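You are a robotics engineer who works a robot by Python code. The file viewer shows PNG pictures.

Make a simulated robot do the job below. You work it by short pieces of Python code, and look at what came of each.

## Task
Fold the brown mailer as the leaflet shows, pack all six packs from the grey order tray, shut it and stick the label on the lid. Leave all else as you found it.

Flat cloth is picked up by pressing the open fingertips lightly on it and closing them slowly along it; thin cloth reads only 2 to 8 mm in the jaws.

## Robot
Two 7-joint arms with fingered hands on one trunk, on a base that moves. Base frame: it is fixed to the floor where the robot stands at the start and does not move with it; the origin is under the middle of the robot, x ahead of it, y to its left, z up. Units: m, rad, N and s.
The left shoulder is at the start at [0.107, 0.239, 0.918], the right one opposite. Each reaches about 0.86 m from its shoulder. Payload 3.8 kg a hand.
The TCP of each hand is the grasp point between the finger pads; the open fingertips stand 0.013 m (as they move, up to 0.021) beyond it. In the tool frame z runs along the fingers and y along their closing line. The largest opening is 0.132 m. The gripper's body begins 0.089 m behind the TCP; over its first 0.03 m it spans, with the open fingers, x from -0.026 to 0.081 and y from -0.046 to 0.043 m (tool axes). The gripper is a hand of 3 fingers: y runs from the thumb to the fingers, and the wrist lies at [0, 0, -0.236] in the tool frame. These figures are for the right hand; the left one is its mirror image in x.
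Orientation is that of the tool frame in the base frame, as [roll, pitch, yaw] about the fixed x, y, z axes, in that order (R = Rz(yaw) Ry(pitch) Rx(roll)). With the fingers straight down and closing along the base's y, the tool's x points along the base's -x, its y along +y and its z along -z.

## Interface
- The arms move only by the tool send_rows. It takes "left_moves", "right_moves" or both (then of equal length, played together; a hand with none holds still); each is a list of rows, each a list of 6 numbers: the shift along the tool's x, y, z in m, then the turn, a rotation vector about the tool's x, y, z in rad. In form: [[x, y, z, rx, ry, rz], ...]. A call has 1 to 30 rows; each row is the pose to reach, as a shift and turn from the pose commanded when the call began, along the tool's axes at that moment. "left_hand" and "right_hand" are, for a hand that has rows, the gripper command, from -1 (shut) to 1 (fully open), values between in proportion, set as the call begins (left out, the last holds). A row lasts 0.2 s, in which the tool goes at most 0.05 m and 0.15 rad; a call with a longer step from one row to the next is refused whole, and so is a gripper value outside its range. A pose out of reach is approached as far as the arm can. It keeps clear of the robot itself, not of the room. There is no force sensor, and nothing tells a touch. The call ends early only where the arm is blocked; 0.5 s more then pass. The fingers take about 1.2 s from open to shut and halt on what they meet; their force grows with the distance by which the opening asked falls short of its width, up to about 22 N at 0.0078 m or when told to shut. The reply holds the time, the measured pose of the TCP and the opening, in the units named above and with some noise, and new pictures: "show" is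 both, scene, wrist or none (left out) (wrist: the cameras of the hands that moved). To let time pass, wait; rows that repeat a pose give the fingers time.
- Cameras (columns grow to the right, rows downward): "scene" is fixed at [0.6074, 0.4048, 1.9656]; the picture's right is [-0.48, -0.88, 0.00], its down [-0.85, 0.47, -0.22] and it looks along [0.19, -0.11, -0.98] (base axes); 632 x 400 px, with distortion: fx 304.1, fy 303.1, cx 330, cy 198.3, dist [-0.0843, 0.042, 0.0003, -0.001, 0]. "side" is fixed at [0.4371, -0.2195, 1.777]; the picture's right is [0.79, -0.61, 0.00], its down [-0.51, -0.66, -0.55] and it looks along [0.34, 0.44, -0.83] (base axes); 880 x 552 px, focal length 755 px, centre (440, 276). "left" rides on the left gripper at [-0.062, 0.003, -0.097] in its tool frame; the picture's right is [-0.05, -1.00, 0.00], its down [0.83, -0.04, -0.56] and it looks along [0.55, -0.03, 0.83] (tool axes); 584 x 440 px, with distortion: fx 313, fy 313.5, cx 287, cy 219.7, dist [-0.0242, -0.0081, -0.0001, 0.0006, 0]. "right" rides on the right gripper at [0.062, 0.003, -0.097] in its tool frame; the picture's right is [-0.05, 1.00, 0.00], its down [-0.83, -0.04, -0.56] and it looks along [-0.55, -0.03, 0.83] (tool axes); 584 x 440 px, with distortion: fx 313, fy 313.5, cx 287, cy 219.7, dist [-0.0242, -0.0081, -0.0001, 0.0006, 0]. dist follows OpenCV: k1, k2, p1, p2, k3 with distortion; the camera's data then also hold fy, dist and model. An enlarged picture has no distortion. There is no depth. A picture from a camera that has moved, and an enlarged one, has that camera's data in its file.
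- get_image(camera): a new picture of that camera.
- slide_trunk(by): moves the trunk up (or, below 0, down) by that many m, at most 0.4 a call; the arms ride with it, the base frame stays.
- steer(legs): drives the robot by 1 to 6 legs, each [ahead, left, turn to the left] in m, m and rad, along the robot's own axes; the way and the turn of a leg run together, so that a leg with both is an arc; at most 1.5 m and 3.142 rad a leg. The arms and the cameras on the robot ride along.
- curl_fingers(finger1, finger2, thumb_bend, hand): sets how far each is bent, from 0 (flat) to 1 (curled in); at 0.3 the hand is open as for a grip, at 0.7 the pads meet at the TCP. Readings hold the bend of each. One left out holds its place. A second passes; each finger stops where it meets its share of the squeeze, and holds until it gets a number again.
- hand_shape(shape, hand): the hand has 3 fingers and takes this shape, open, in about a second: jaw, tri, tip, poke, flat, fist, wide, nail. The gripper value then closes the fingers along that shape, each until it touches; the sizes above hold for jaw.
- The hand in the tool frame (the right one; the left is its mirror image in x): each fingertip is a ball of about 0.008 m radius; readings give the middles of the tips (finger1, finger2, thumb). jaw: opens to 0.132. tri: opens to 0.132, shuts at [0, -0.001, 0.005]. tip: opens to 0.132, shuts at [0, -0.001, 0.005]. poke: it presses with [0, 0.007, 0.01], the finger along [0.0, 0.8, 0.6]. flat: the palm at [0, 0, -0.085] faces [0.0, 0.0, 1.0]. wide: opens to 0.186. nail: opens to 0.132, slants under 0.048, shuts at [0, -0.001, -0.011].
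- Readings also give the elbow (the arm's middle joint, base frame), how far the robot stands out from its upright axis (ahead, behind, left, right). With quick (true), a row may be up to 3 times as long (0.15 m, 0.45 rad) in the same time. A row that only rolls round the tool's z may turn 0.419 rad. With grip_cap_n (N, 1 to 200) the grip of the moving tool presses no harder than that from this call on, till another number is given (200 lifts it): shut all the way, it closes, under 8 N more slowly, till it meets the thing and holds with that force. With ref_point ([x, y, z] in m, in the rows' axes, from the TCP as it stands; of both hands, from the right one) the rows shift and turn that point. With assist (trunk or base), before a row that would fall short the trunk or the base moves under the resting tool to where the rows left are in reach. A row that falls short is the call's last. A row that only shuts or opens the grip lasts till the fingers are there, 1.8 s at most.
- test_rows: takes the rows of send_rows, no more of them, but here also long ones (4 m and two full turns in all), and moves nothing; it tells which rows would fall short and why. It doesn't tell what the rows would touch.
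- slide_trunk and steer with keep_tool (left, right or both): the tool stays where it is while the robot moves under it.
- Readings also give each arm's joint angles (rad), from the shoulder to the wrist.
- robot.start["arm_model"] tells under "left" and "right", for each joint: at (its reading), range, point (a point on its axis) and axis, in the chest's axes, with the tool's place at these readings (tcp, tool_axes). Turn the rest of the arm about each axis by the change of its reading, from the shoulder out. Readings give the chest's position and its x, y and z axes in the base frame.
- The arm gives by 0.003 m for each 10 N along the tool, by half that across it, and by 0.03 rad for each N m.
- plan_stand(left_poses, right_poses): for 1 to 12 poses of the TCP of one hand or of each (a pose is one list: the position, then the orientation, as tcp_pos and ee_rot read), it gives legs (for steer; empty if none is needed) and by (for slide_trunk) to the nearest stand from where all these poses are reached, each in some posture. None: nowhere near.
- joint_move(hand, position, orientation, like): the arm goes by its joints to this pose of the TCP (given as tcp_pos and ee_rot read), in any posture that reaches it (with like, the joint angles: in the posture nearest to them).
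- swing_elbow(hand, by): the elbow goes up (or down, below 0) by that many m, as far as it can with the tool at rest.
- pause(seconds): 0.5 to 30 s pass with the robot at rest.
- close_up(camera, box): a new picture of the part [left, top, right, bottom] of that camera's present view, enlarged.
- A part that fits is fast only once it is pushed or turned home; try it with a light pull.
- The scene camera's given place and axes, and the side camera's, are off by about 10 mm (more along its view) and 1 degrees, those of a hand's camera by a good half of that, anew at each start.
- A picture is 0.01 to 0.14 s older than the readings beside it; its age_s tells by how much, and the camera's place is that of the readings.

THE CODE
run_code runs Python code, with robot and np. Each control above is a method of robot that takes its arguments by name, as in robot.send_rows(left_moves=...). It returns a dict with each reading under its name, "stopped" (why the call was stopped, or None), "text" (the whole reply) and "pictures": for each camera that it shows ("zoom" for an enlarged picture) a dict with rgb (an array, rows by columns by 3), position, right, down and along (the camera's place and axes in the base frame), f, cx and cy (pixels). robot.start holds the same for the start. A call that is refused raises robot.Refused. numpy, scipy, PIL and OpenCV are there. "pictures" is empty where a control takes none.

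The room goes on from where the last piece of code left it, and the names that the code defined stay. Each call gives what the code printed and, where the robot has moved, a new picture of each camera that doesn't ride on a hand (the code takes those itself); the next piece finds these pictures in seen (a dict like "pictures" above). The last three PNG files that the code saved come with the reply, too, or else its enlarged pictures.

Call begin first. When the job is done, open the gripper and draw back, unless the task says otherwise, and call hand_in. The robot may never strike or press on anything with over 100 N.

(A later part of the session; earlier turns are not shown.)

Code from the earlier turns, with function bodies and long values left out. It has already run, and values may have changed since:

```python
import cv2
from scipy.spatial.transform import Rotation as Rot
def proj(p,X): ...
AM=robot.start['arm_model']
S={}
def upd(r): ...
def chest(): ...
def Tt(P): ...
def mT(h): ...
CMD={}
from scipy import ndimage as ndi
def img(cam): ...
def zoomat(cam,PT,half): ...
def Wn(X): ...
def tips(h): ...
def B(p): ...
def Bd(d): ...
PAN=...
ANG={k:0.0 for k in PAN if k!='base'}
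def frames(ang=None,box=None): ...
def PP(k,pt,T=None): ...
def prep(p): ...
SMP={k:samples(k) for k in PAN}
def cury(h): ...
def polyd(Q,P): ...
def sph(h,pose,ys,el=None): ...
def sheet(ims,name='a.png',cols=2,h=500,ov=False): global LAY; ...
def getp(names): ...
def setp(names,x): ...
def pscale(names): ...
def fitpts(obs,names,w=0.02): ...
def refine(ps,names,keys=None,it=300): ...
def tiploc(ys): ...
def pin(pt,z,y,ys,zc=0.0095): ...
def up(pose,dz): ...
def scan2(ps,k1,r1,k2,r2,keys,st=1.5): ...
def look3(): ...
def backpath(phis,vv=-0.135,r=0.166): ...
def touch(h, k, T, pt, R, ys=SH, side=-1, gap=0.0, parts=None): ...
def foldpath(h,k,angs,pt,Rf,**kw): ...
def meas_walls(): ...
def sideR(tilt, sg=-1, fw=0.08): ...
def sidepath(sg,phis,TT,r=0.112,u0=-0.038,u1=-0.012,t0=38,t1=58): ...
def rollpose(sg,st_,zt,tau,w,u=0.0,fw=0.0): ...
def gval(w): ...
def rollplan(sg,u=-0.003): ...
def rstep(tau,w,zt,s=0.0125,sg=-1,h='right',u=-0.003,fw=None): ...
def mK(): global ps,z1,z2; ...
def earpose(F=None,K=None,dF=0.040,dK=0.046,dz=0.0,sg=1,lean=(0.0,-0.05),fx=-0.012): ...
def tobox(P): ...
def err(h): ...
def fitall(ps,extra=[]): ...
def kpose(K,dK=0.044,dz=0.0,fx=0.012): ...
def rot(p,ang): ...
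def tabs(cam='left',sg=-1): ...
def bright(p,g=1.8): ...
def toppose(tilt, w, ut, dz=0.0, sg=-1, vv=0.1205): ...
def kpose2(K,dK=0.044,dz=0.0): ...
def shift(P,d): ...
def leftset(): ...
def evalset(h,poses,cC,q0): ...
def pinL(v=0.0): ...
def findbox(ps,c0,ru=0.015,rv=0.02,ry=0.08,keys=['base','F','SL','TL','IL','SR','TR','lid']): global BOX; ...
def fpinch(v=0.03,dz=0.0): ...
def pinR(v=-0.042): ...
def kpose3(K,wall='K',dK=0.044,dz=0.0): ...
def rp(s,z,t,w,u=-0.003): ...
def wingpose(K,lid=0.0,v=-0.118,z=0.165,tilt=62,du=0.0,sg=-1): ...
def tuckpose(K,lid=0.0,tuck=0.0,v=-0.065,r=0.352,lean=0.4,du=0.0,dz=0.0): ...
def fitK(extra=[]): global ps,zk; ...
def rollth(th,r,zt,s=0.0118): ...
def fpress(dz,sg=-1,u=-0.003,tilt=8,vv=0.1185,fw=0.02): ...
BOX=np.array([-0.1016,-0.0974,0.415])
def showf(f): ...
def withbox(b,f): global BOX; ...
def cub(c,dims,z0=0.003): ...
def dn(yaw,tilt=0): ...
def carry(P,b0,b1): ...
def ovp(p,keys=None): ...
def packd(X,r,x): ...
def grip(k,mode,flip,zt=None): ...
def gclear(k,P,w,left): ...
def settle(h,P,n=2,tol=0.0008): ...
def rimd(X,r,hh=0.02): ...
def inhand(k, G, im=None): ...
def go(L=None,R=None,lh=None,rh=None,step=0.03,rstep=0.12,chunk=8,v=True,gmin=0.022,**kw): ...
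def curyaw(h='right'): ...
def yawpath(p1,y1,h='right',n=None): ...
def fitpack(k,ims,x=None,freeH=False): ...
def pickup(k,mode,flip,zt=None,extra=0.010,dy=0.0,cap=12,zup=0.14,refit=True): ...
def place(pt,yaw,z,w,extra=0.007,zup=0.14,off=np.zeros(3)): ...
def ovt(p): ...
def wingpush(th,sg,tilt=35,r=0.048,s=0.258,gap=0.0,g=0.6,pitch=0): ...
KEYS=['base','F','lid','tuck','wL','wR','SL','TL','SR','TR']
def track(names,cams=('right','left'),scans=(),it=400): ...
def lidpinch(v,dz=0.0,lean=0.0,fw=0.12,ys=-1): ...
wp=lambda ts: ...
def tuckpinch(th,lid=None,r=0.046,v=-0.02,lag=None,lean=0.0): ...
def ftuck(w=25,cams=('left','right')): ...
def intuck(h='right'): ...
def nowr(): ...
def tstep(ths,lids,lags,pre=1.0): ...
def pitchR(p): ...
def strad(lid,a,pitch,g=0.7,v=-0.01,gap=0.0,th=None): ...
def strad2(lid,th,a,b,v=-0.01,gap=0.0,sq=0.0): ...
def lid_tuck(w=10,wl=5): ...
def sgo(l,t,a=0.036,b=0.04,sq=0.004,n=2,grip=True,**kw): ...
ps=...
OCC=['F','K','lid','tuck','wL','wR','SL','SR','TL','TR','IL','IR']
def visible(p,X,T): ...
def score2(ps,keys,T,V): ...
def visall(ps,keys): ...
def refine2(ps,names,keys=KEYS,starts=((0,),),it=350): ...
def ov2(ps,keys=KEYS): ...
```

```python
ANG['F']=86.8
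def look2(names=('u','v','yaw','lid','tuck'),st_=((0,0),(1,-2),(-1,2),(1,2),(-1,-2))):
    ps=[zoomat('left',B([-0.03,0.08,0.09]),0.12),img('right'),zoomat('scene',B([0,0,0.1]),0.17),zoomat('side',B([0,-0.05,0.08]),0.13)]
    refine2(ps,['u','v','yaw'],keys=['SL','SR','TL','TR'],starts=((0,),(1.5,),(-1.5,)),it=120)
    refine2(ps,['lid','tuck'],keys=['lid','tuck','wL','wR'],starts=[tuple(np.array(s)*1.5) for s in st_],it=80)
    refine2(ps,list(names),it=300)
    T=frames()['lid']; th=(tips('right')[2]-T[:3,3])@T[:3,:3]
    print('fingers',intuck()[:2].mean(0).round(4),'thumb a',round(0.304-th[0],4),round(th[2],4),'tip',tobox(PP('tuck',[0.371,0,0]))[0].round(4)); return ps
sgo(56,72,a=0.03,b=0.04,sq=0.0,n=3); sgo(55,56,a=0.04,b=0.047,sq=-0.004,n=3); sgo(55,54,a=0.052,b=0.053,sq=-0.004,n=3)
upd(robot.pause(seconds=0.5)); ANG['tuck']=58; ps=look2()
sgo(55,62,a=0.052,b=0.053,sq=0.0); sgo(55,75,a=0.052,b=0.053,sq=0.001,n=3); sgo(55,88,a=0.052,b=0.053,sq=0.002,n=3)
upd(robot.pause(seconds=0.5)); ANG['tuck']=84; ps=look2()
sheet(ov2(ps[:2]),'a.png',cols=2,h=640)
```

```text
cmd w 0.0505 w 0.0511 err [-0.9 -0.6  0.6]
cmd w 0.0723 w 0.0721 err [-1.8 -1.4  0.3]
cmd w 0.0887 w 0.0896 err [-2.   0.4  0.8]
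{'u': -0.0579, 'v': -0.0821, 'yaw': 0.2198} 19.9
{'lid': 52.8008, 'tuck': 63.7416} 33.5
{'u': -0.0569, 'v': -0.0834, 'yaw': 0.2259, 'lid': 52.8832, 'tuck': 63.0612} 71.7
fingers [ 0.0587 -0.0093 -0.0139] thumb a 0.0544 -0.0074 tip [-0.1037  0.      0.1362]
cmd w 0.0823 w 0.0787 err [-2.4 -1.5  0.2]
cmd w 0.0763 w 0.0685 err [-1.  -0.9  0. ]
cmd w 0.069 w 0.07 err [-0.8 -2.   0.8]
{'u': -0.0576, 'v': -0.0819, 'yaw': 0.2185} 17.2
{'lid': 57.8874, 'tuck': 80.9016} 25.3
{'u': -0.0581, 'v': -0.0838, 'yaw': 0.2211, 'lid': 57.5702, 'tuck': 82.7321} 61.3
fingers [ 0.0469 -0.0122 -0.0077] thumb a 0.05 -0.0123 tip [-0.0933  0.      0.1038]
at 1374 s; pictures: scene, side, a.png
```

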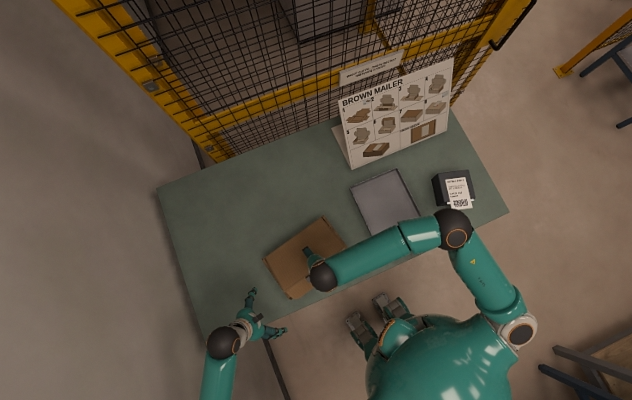

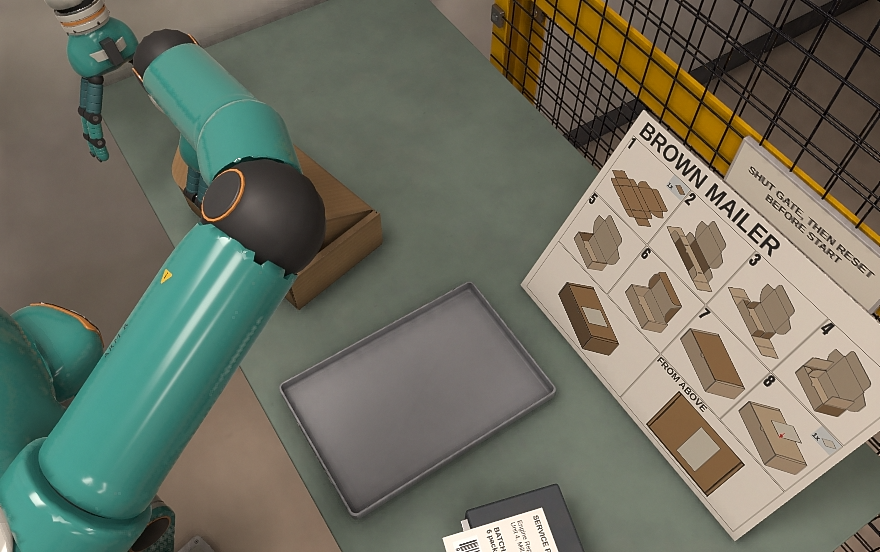

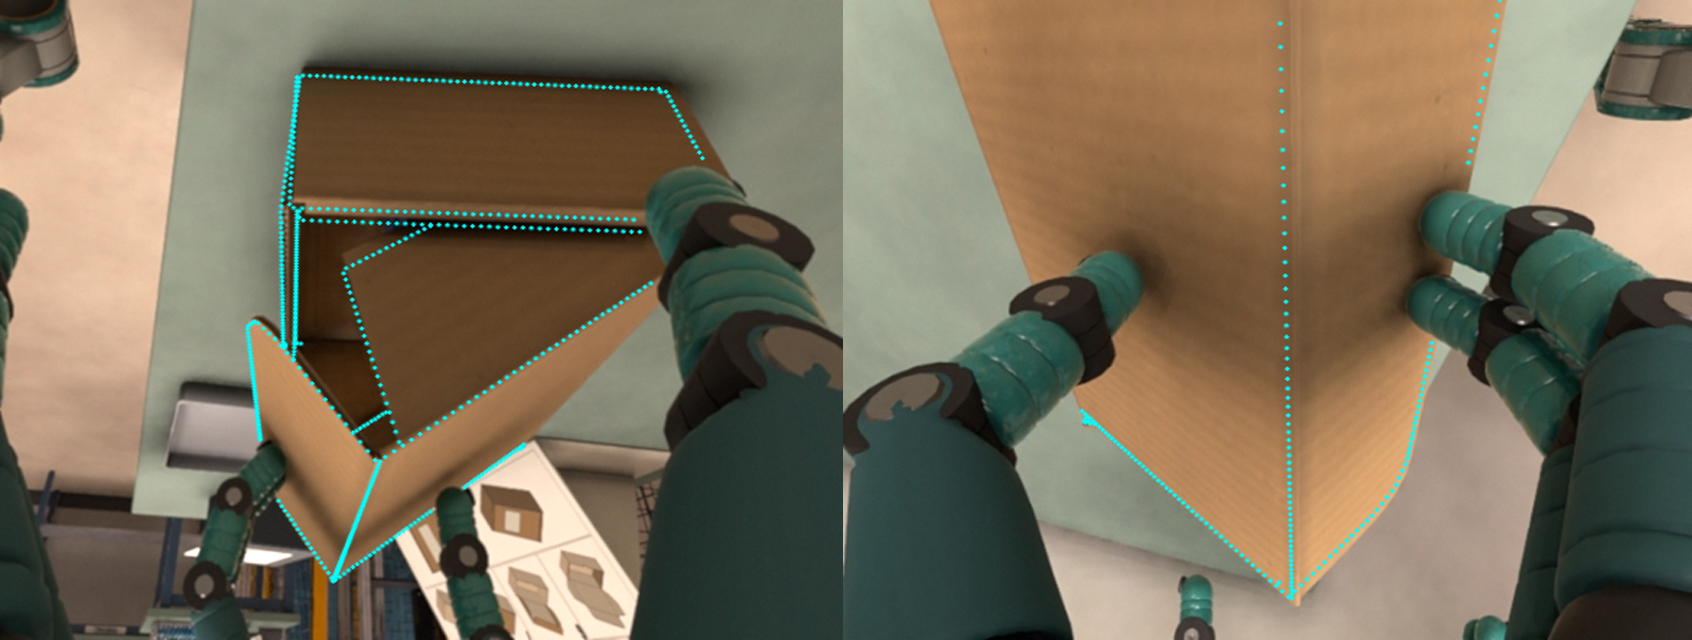

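```python
sgo(57,95,a=0.05,b=0.047,sq=0.001,n=4,grip_cap_n=7.5)
upd(robot.pause(seconds=0.5)); ANG['tuck']=93; ps=look2(); print(S['right_width'])
sheet(ov2(ps[:2]),'a.png',cols=2,h=640)
```

```text
cmd w 0.0608 w 0.0587 err [-1.9 -1.7  2. ]
{'u': -0.0583, 'v': -0.0823, 'yaw': 0.2239} 17.7
{'lid': 57.422, 'tuck': 90.8643} 29.2
{'u': -0.0583, 'v': -0.0838, 'yaw': 0.2209, 'lid': 57.4271, 'tuck': 91.0735} 64.4
fingers [ 0.0472 -0.0119 -0.0088] thumb a 0.0465 -0.0089 tip [-0.0853  0.      0.0985]
0.06
at 1375 s; pictures: scene, side, a.png
```

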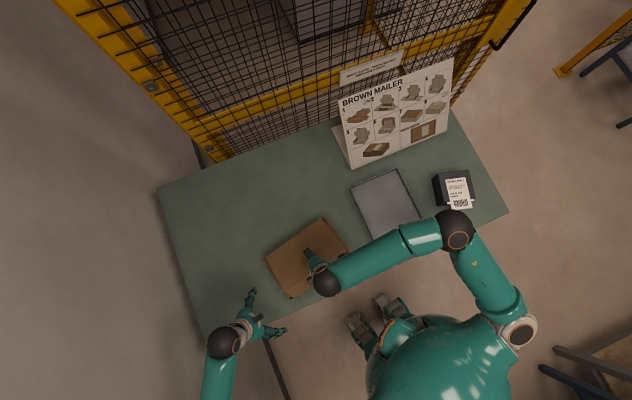

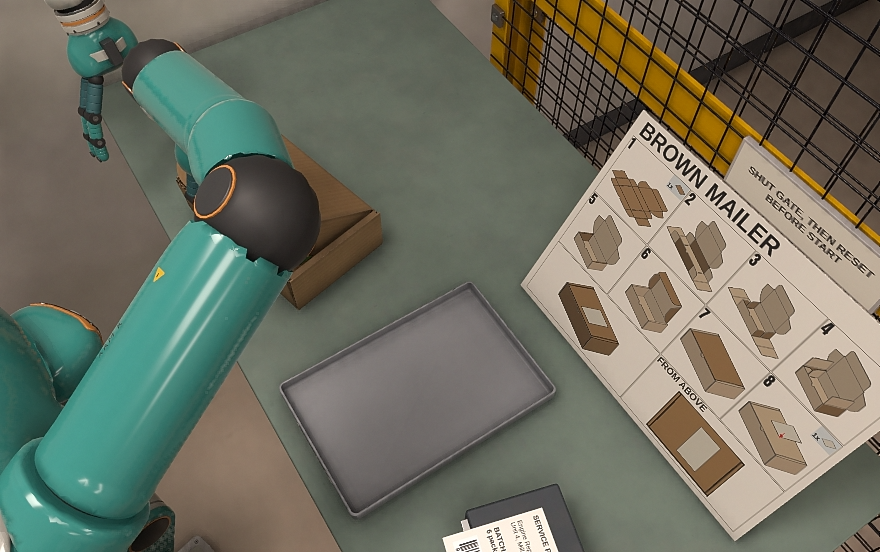

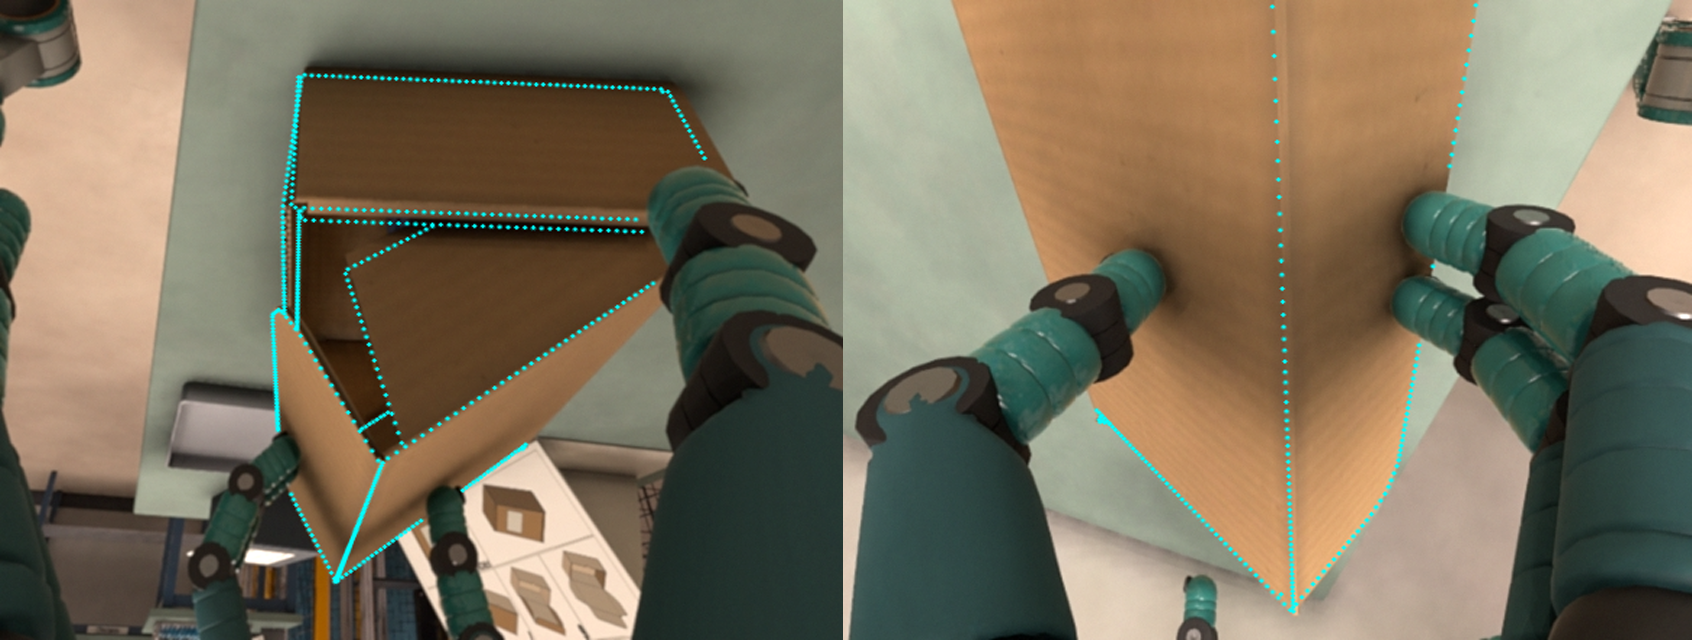

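```python
sgo(58.5,105,a=0.0455,b=0.047,sq=0.001,n=4,grip_cap_n=7.5)
upd(robot.pause(seconds=0.5)); ANG['tuck']=100; ps=look2(); print(S['right_width'])
sheet(ov2(ps[:2]),'a.png',cols=2,h=640)
```

```text
cmd w 0.0526 w 0.0521 err [-1.2 -1.4  2.2]
{'u': -0.0572, 'v': -0.0856, 'yaw': 0.2234} 29.1
{'lid': 59.5497, 'tuck': 100.2287} 35.0
{'u': -0.0567, 'v': -0.0832, 'yaw': 0.2252, 'lid': 59.784, 'tuck': 99.4381} 98.0
fingers [ 0.0448 -0.011  -0.0082] thumb a 0.0407 -0.0101 tip [-0.0773 -0.      0.0877]
0.0525
at 1377 s; pictures: scene, side, a.png
```

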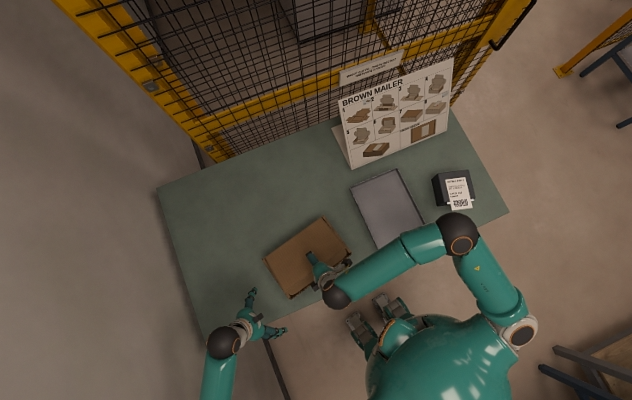

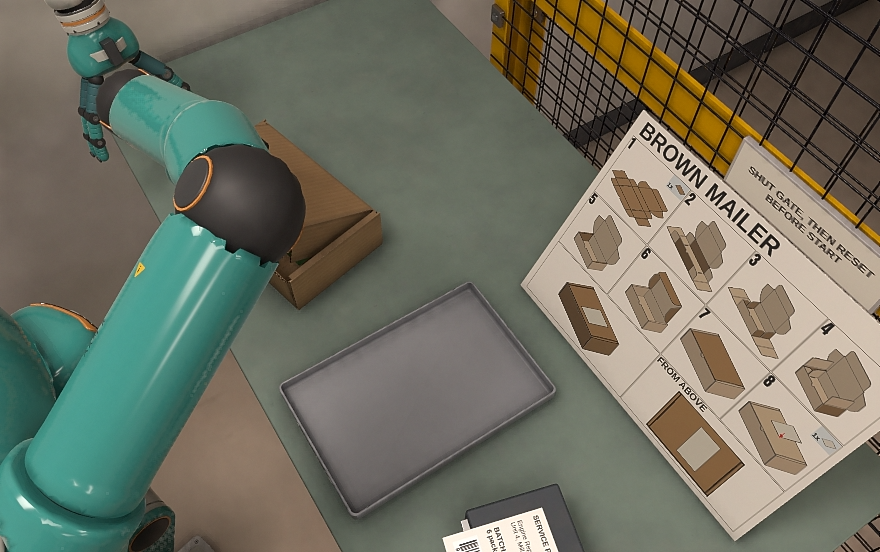

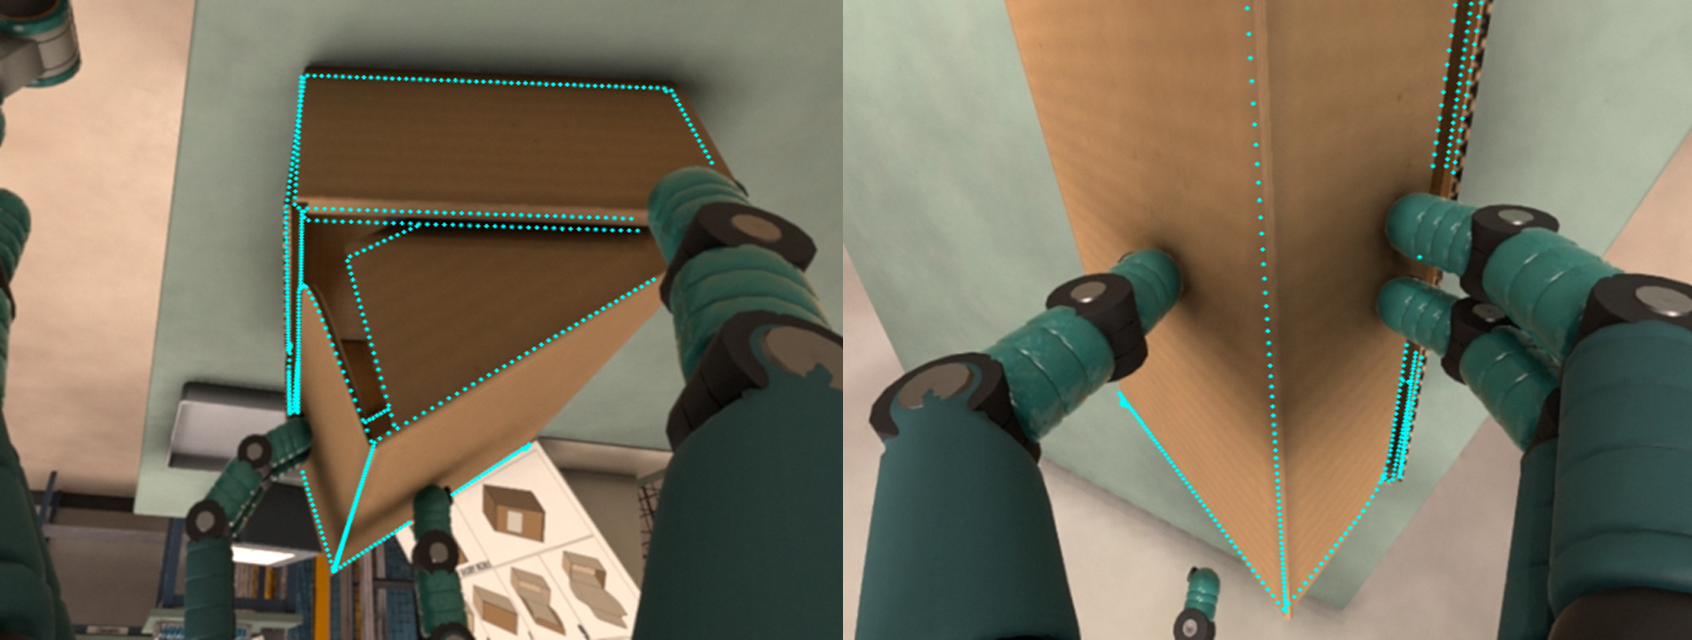

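```python
def about(P,deg):
    Hh=PP('lid',[0.1515,0,0]); Rm=Rot.from_rotvec(Bd([0,-1,0])*np.radians(deg)).as_matrix(); return (Hh+Rm@(P[0]-Hh),Rm@P[1])
c=CMD['right']; go(R=[shift(about(c,2),[0.001,0,0]),shift(about(c,4),[0.0015,0,0])],step=0.003); ANG['lid']+=4
upd(robot.pause(seconds=0.5)); ps=look2(st_=((0,0),(0.5,1),(-0.5,-1)))
sheet([bright(zoomat('left',B([-0.078,0.09,0.08]),0.035),1.6),bright(img('right'),1.3)],'a.png',cols=2,h=640)
```

```text
R p [-0.1034 -0.1047  0.1201] err [-3.3802 -1.2794  1.2437] rerr [-0.002 -0.001  0.005] w 0.0529 q [2.4, 0.456, -1.784, 1.798, 1.597, -1.117, -1.344] elb [-0.17 -0.39  0.47]
{'u': -0.0575, 'v': -0.0822, 'yaw': 0.2279} 28.0
{'lid': 64.6474, 'tuck': 99.3039} 33.6
{'u': -0.0574, 'v': -0.0832, 'yaw': 0.2248, 'lid': 64.498, 'tuck': 99.3261} 97.1
fingers [ 0.0441 -0.0107 -0.0078] thumb a 0.0418 -0.0103 tip [-0.078   0.      0.0749]
at 1379 s; pictures: scene, side, a.png
```

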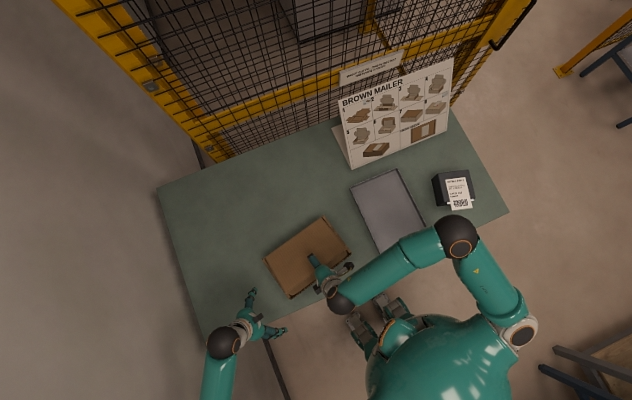

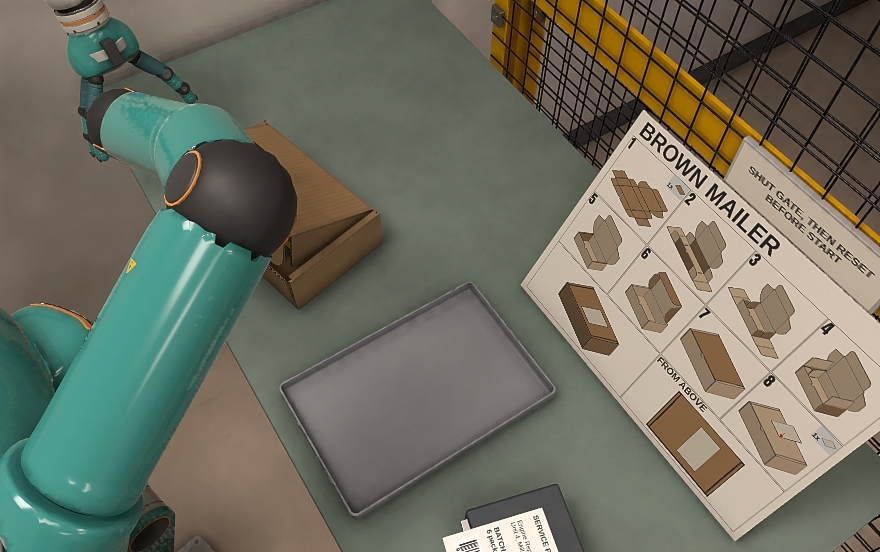

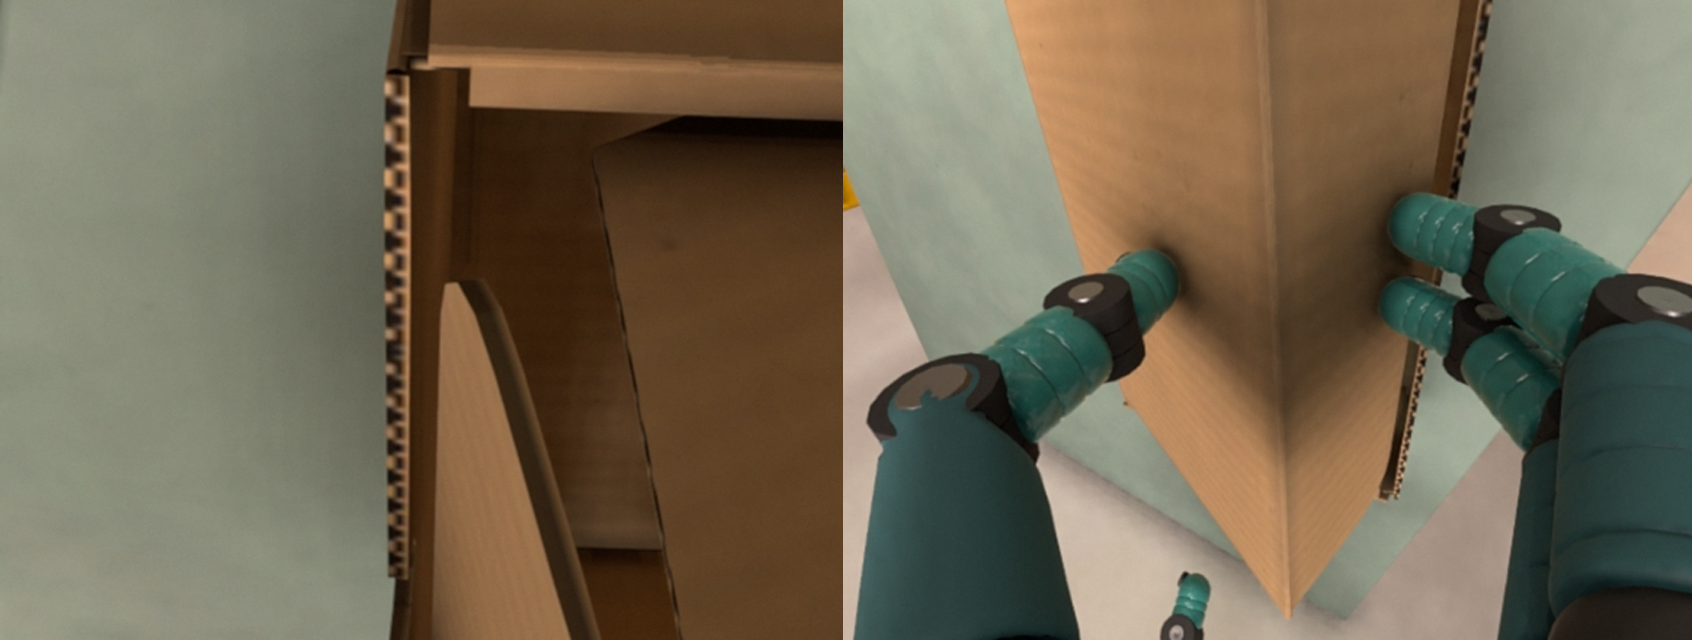

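```python
def thumbrot(P,deg):
    c=P[0]+P[1]@np.array(S['right_fingertips'][2]); Rm=Rot.from_rotvec(Bd([0,-1,0])*np.radians(deg)).as_matrix(); return (c+Rm@(P[0]-c),Rm@P[1])
zl=lambda:bright(zoomat('left',B([-0.07,0.1,0.07]),0.045),1.6)
c=CMD['right']; go(R=[about(c,2),about(c,4),about(c,5.8)],step=0.003); ANG['lid']+=5.8
upd(robot.pause(seconds=0.5)); z0=zl(); print(tobox(tips('right')))
c=CMD['right']; go(R=[about(thumbrot(c,-2.5),0.7),about(thumbrot(c,-5),1.4)],step=0.003,v=False); upd(robot.pause(seconds=0.5)); z1=zl()
c=CMD['right']; go(R=[about(thumbrot(c,-2.5),1),about(thumbrot(c,-5),2)],step=0.003); upd(robot.pause(seconds=0.5)); z2=zl(); ANG['lid']+=3; ANG['tuck']=97
ps=look2(names=('u','v','yaw','lid','tuck','F','K'),st_=((0,0),(0.5,1),(-0.5,-1)))
sheet([z0,z1,z2,bright(img('right'),1.3)],'a.png',cols=2,h=560)
```

```text
R p [-0.1069 -0.1046  0.1075] err [-3.1032 -0.3166  1.439 ] rerr [-0.     0.002  0.006] w 0.0531 q [2.398, 0.408, -1.834, 1.868, 1.443, -1.096, -1.171] elb [-0.18 -0.38  0.47]
[[-0.0808 -0.022   0.084 ]
 [-0.0803  0.0022  0.0839]
 [-0.0222 -0.009   0.1217]]
R p [-0.1087 -0.1067  0.1056] err [-1.0222 -1.4896  1.76  ] rerr [ 0.005 -0.006  0.006] w 0.0525 q [2.36, 0.435, -1.798, 1.813, 1.56, -1.094, -1.304] elb [-0.17 -0.39  0.46]
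{'u': -0.0571, 'v': -0.0855, 'yaw': 0.224} 31.4
{'lid': 72.0287, 'tuck': 98.4983} 38.8
{'u': -0.0573, 'v': -0.0857, 'yaw': 0.221, 'lid': 71.4748, 'tuck': 99.2291, 'F': 88.7432, 'K': 90.5466} 104.0
fingers [ 0.0376 -0.0096 -0.0114] thumb a 0.0451 -0.0108 tip [-0.0774  0.      0.0548]
at 1384 s; pictures: scene, side, a.png
```

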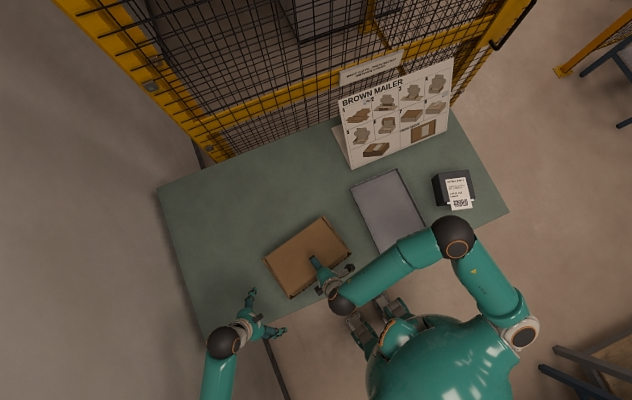

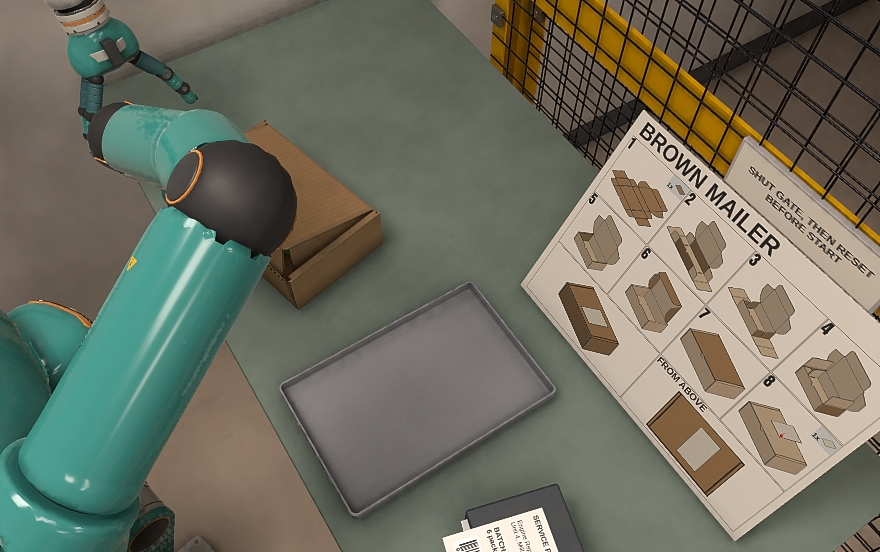

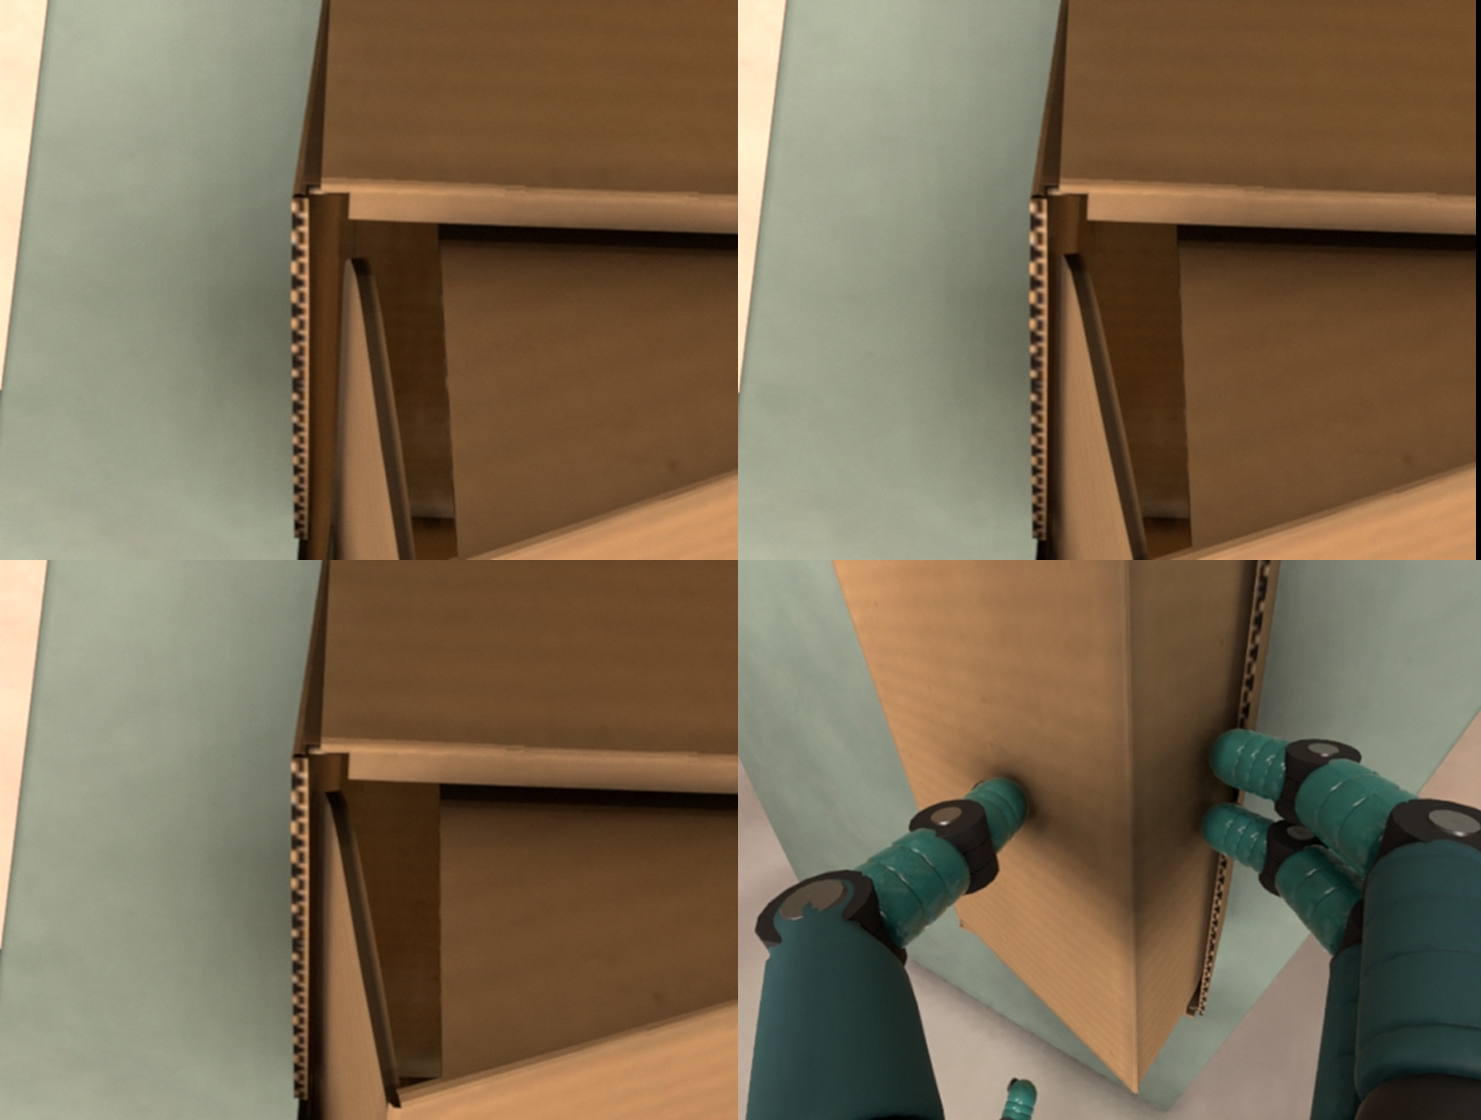

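```python
gw=gval(0.0525); ANG['F']=87
def lp(l,p,a=0.045): return strad(l,a,p,g=gw,gap=-0.001)[0]
go(R=[lp(74,22),lp(77,16),lp(80,11)],step=0.003,rstep=0.05); upd(robot.pause(seconds=0.5)); z0=zl(); r0=bright(img('right'),1.3)
print(tobox(tips('right')))
ANG['lid']=80; ANG['tuck']=95
ps=look2(names=('u','v','yaw','lid','tuck','F','K'),st_=((0,0),(0.5,1),(-0.5,-1)))
sheet([z0,r0,bright(ps[0],1.4),bright(ps[3],1.4)],'a.png',cols=2,h=560)
```

```text
R p [-0.116  -0.1105  0.0973] err [-0.2043 -1.3668  0.0619] rerr [ 0.    -0.006  0.002] w 0.0524 q [2.276, 0.457, -1.726, 1.66, 1.826, -1.162, -1.585] elb [-0.15 -0.4   0.43]
[[-0.0965 -0.0232  0.0861]
 [-0.0948  0.0013  0.0855]
 [-0.0278 -0.0108  0.1007]]
{'u': -0.0564, 'v': -0.0851, 'yaw': 0.2212} 33.2
{'lid': 83.6008, 'tuck': 94.3934} 42.1
{'u': -0.0583, 'v': -0.0825, 'yaw': 0.2133, 'lid': 78.8365, 'tuck': 98.8615, 'F': 88.8001, 'K': 91.3552} 135.4
fingers [ 0.0145 -0.015  -0.0215] thumb a 0.0453 -0.0085 tip [-0.0746 -0.      0.033 ]
at 1386 s; pictures: scene, side, a.png
```

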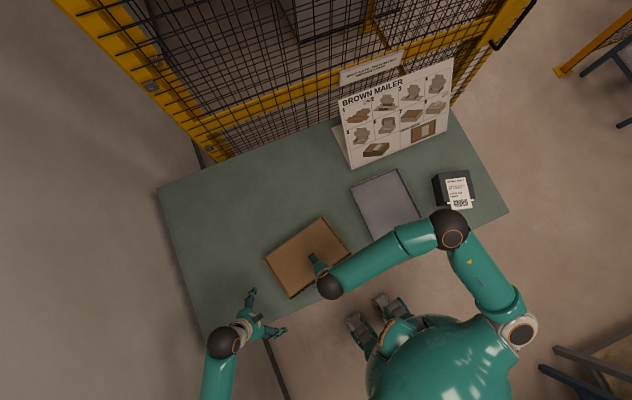

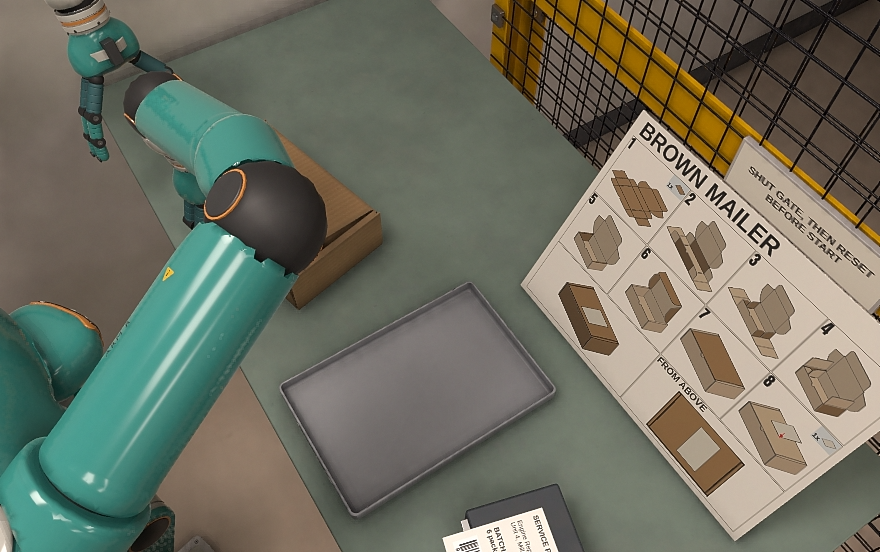

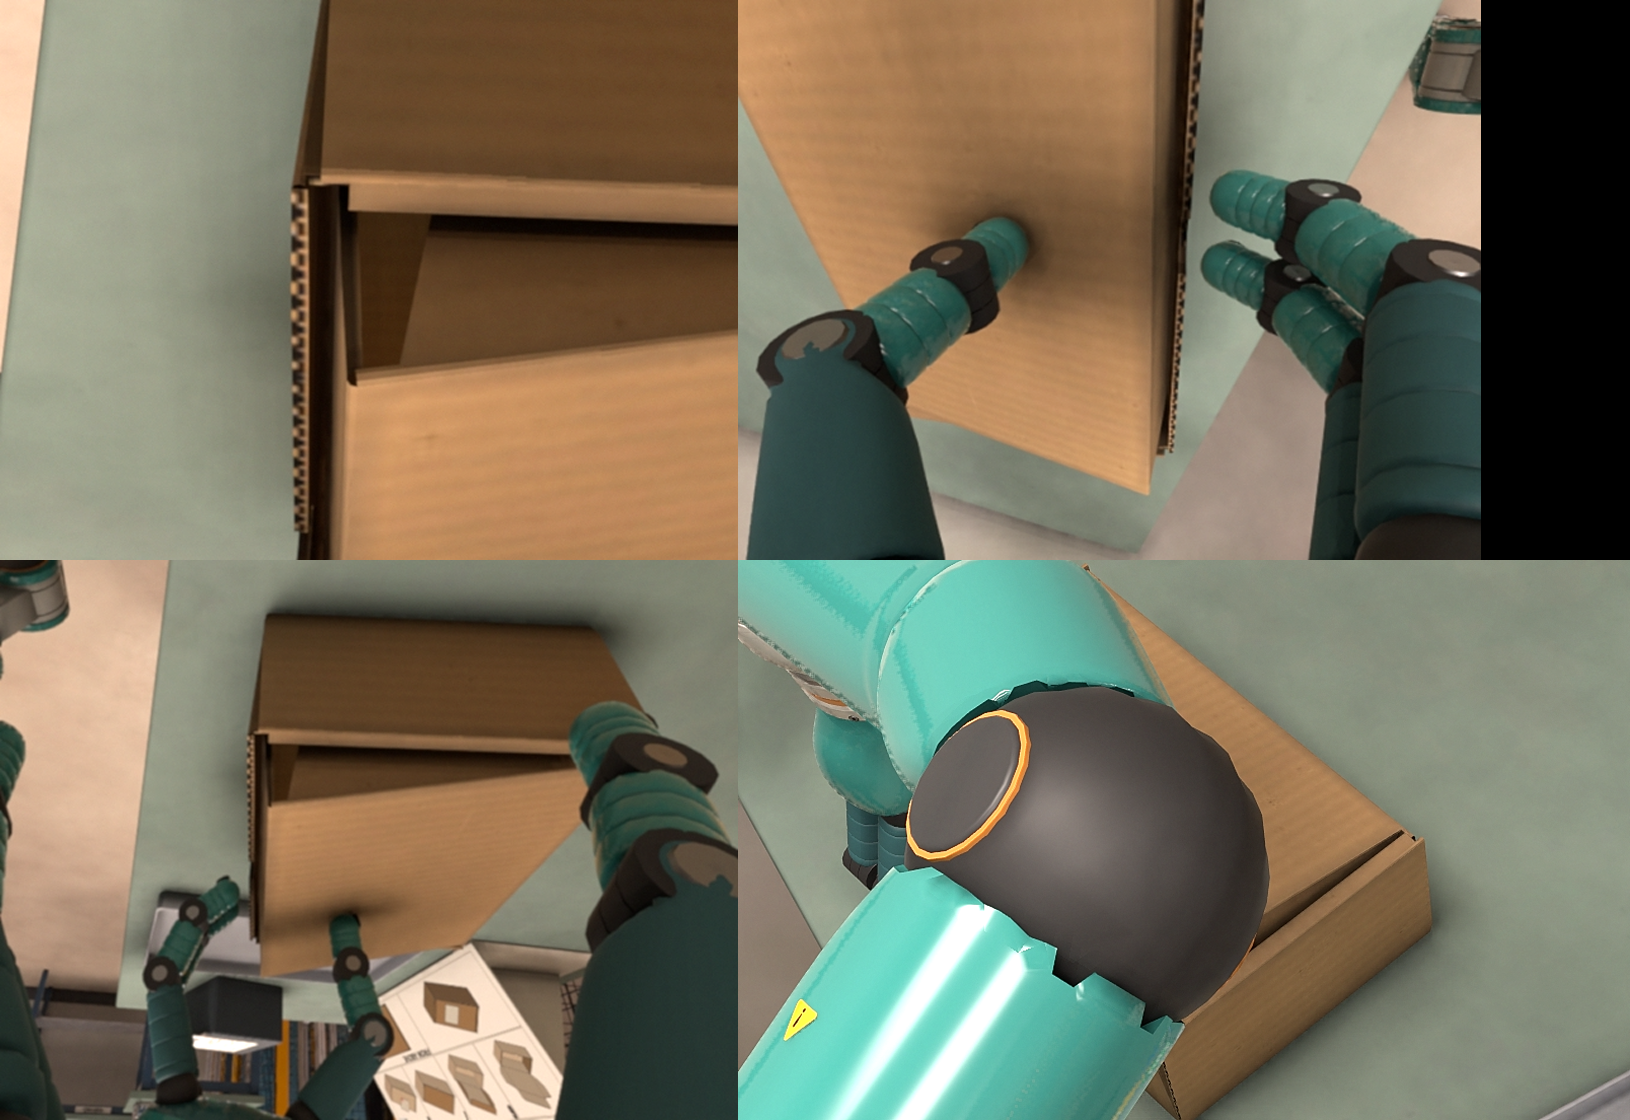

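```python
BOX[:]=[-0.0573,-0.0838,0.221]; ANG['K']=90.3; ANG['F']=87
go(R=[lp(83,5),lp(86,0),lp(88.5,-3)],step=0.003,rstep=0.05); upd(robot.pause(seconds=0.5)); z0=zl(); print(tobox(tips('right')))
go(R=[lp(90,-4),lp(91.5,-5)],step=0.002,rstep=0.05); upd(robot.pause(seconds=0.5)); z1=zl(); print(tobox(tips('right')),S['right_fingertips'])
sheet([z0,z1,bright(zoomat('left',B([-0.0,0.08,0.07]),0.12),1.4),bright(img('right'),1.3)],'a.png',cols=2,h=560)
```

```text
R p [-0.1195 -0.1089  0.0906] err [-1.7699 -1.2705  0.0122] rerr [ 0.006 -0.003  0.006] w 0.0521 q [2.161, 0.417, -1.663, 1.429, 2.035, -1.295, -1.836] elb [-0.14 -0.39  0.4 ]
[[-0.1014 -0.023   0.0877]
 [-0.1     0.0015  0.0868]
 [-0.0313 -0.0103  0.0851]]
R p [-0.1193 -0.1093  0.0885] err [-1.3501 -1.6099  2.3248] rerr [ 0.001 -0.007  0.006] w 0.0523 q [2.143, 0.408, -1.658, 1.396, 2.056, -1.321, -1.862] elb [-0.14 -0.39  0.39]
[[-0.1013 -0.0236  0.0867]
 [-0.1     0.0009  0.0857]
 [-0.0314 -0.0109  0.0817]] [[0.012, 0.0351, 0.0046], [-0.0125, 0.0335, 0.0055], [-0.0002, -0.0351, 0.004]]
at 1390 s; pictures: scene, side, a.png
```

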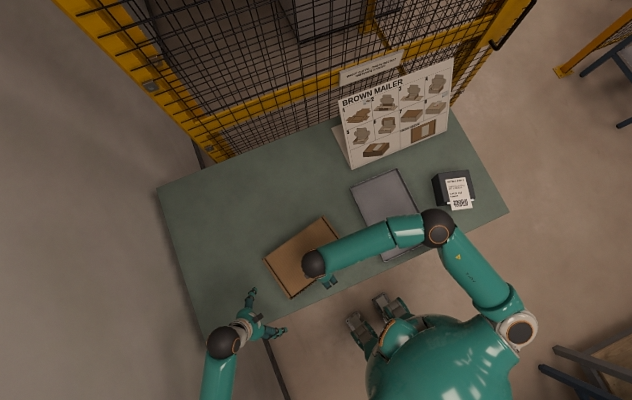

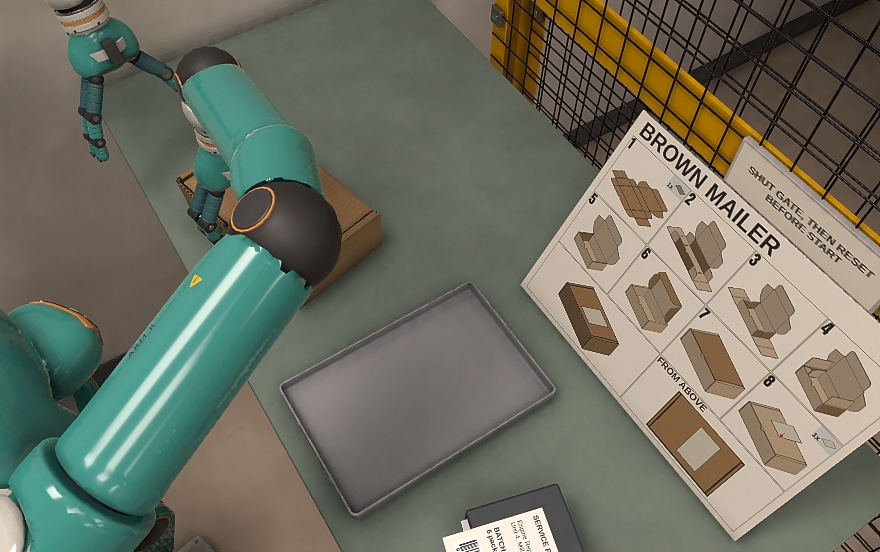

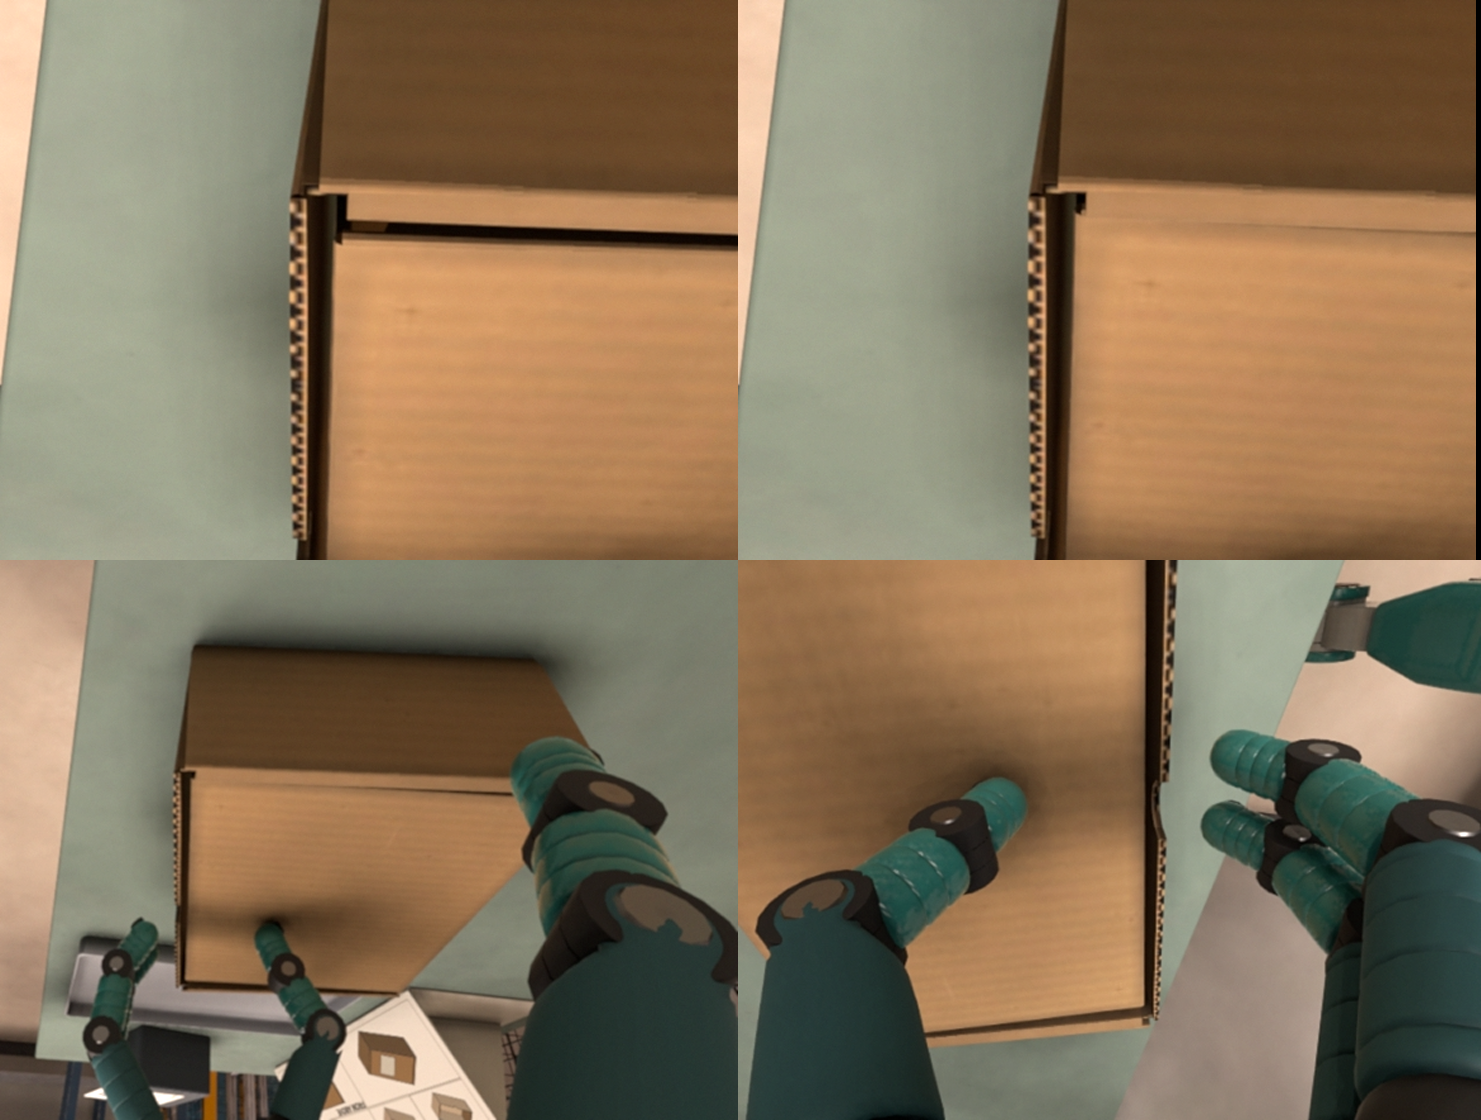

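```python
upd(robot.pause(seconds=3))
c=CMD['right']; go(R=up(c,0.012),step=0.002,v=False); upd(robot.pause(seconds=1)); z0=zl(); print(tobox(tips('right'))[2])
go(R=up(c,0.05),step=0.01,v=False); upd(robot.pause(seconds=2)); z1=zl()
upd(robot.pause(seconds=25)); z2=zl()
sheet([z0,z1,z2,bright(img('right'),1.3)],'a.png',cols=2,h=560)
```

```text
[-0.0323 -0.0099  0.0909]
at 1424 s; pictures: scene, side, a.png
```

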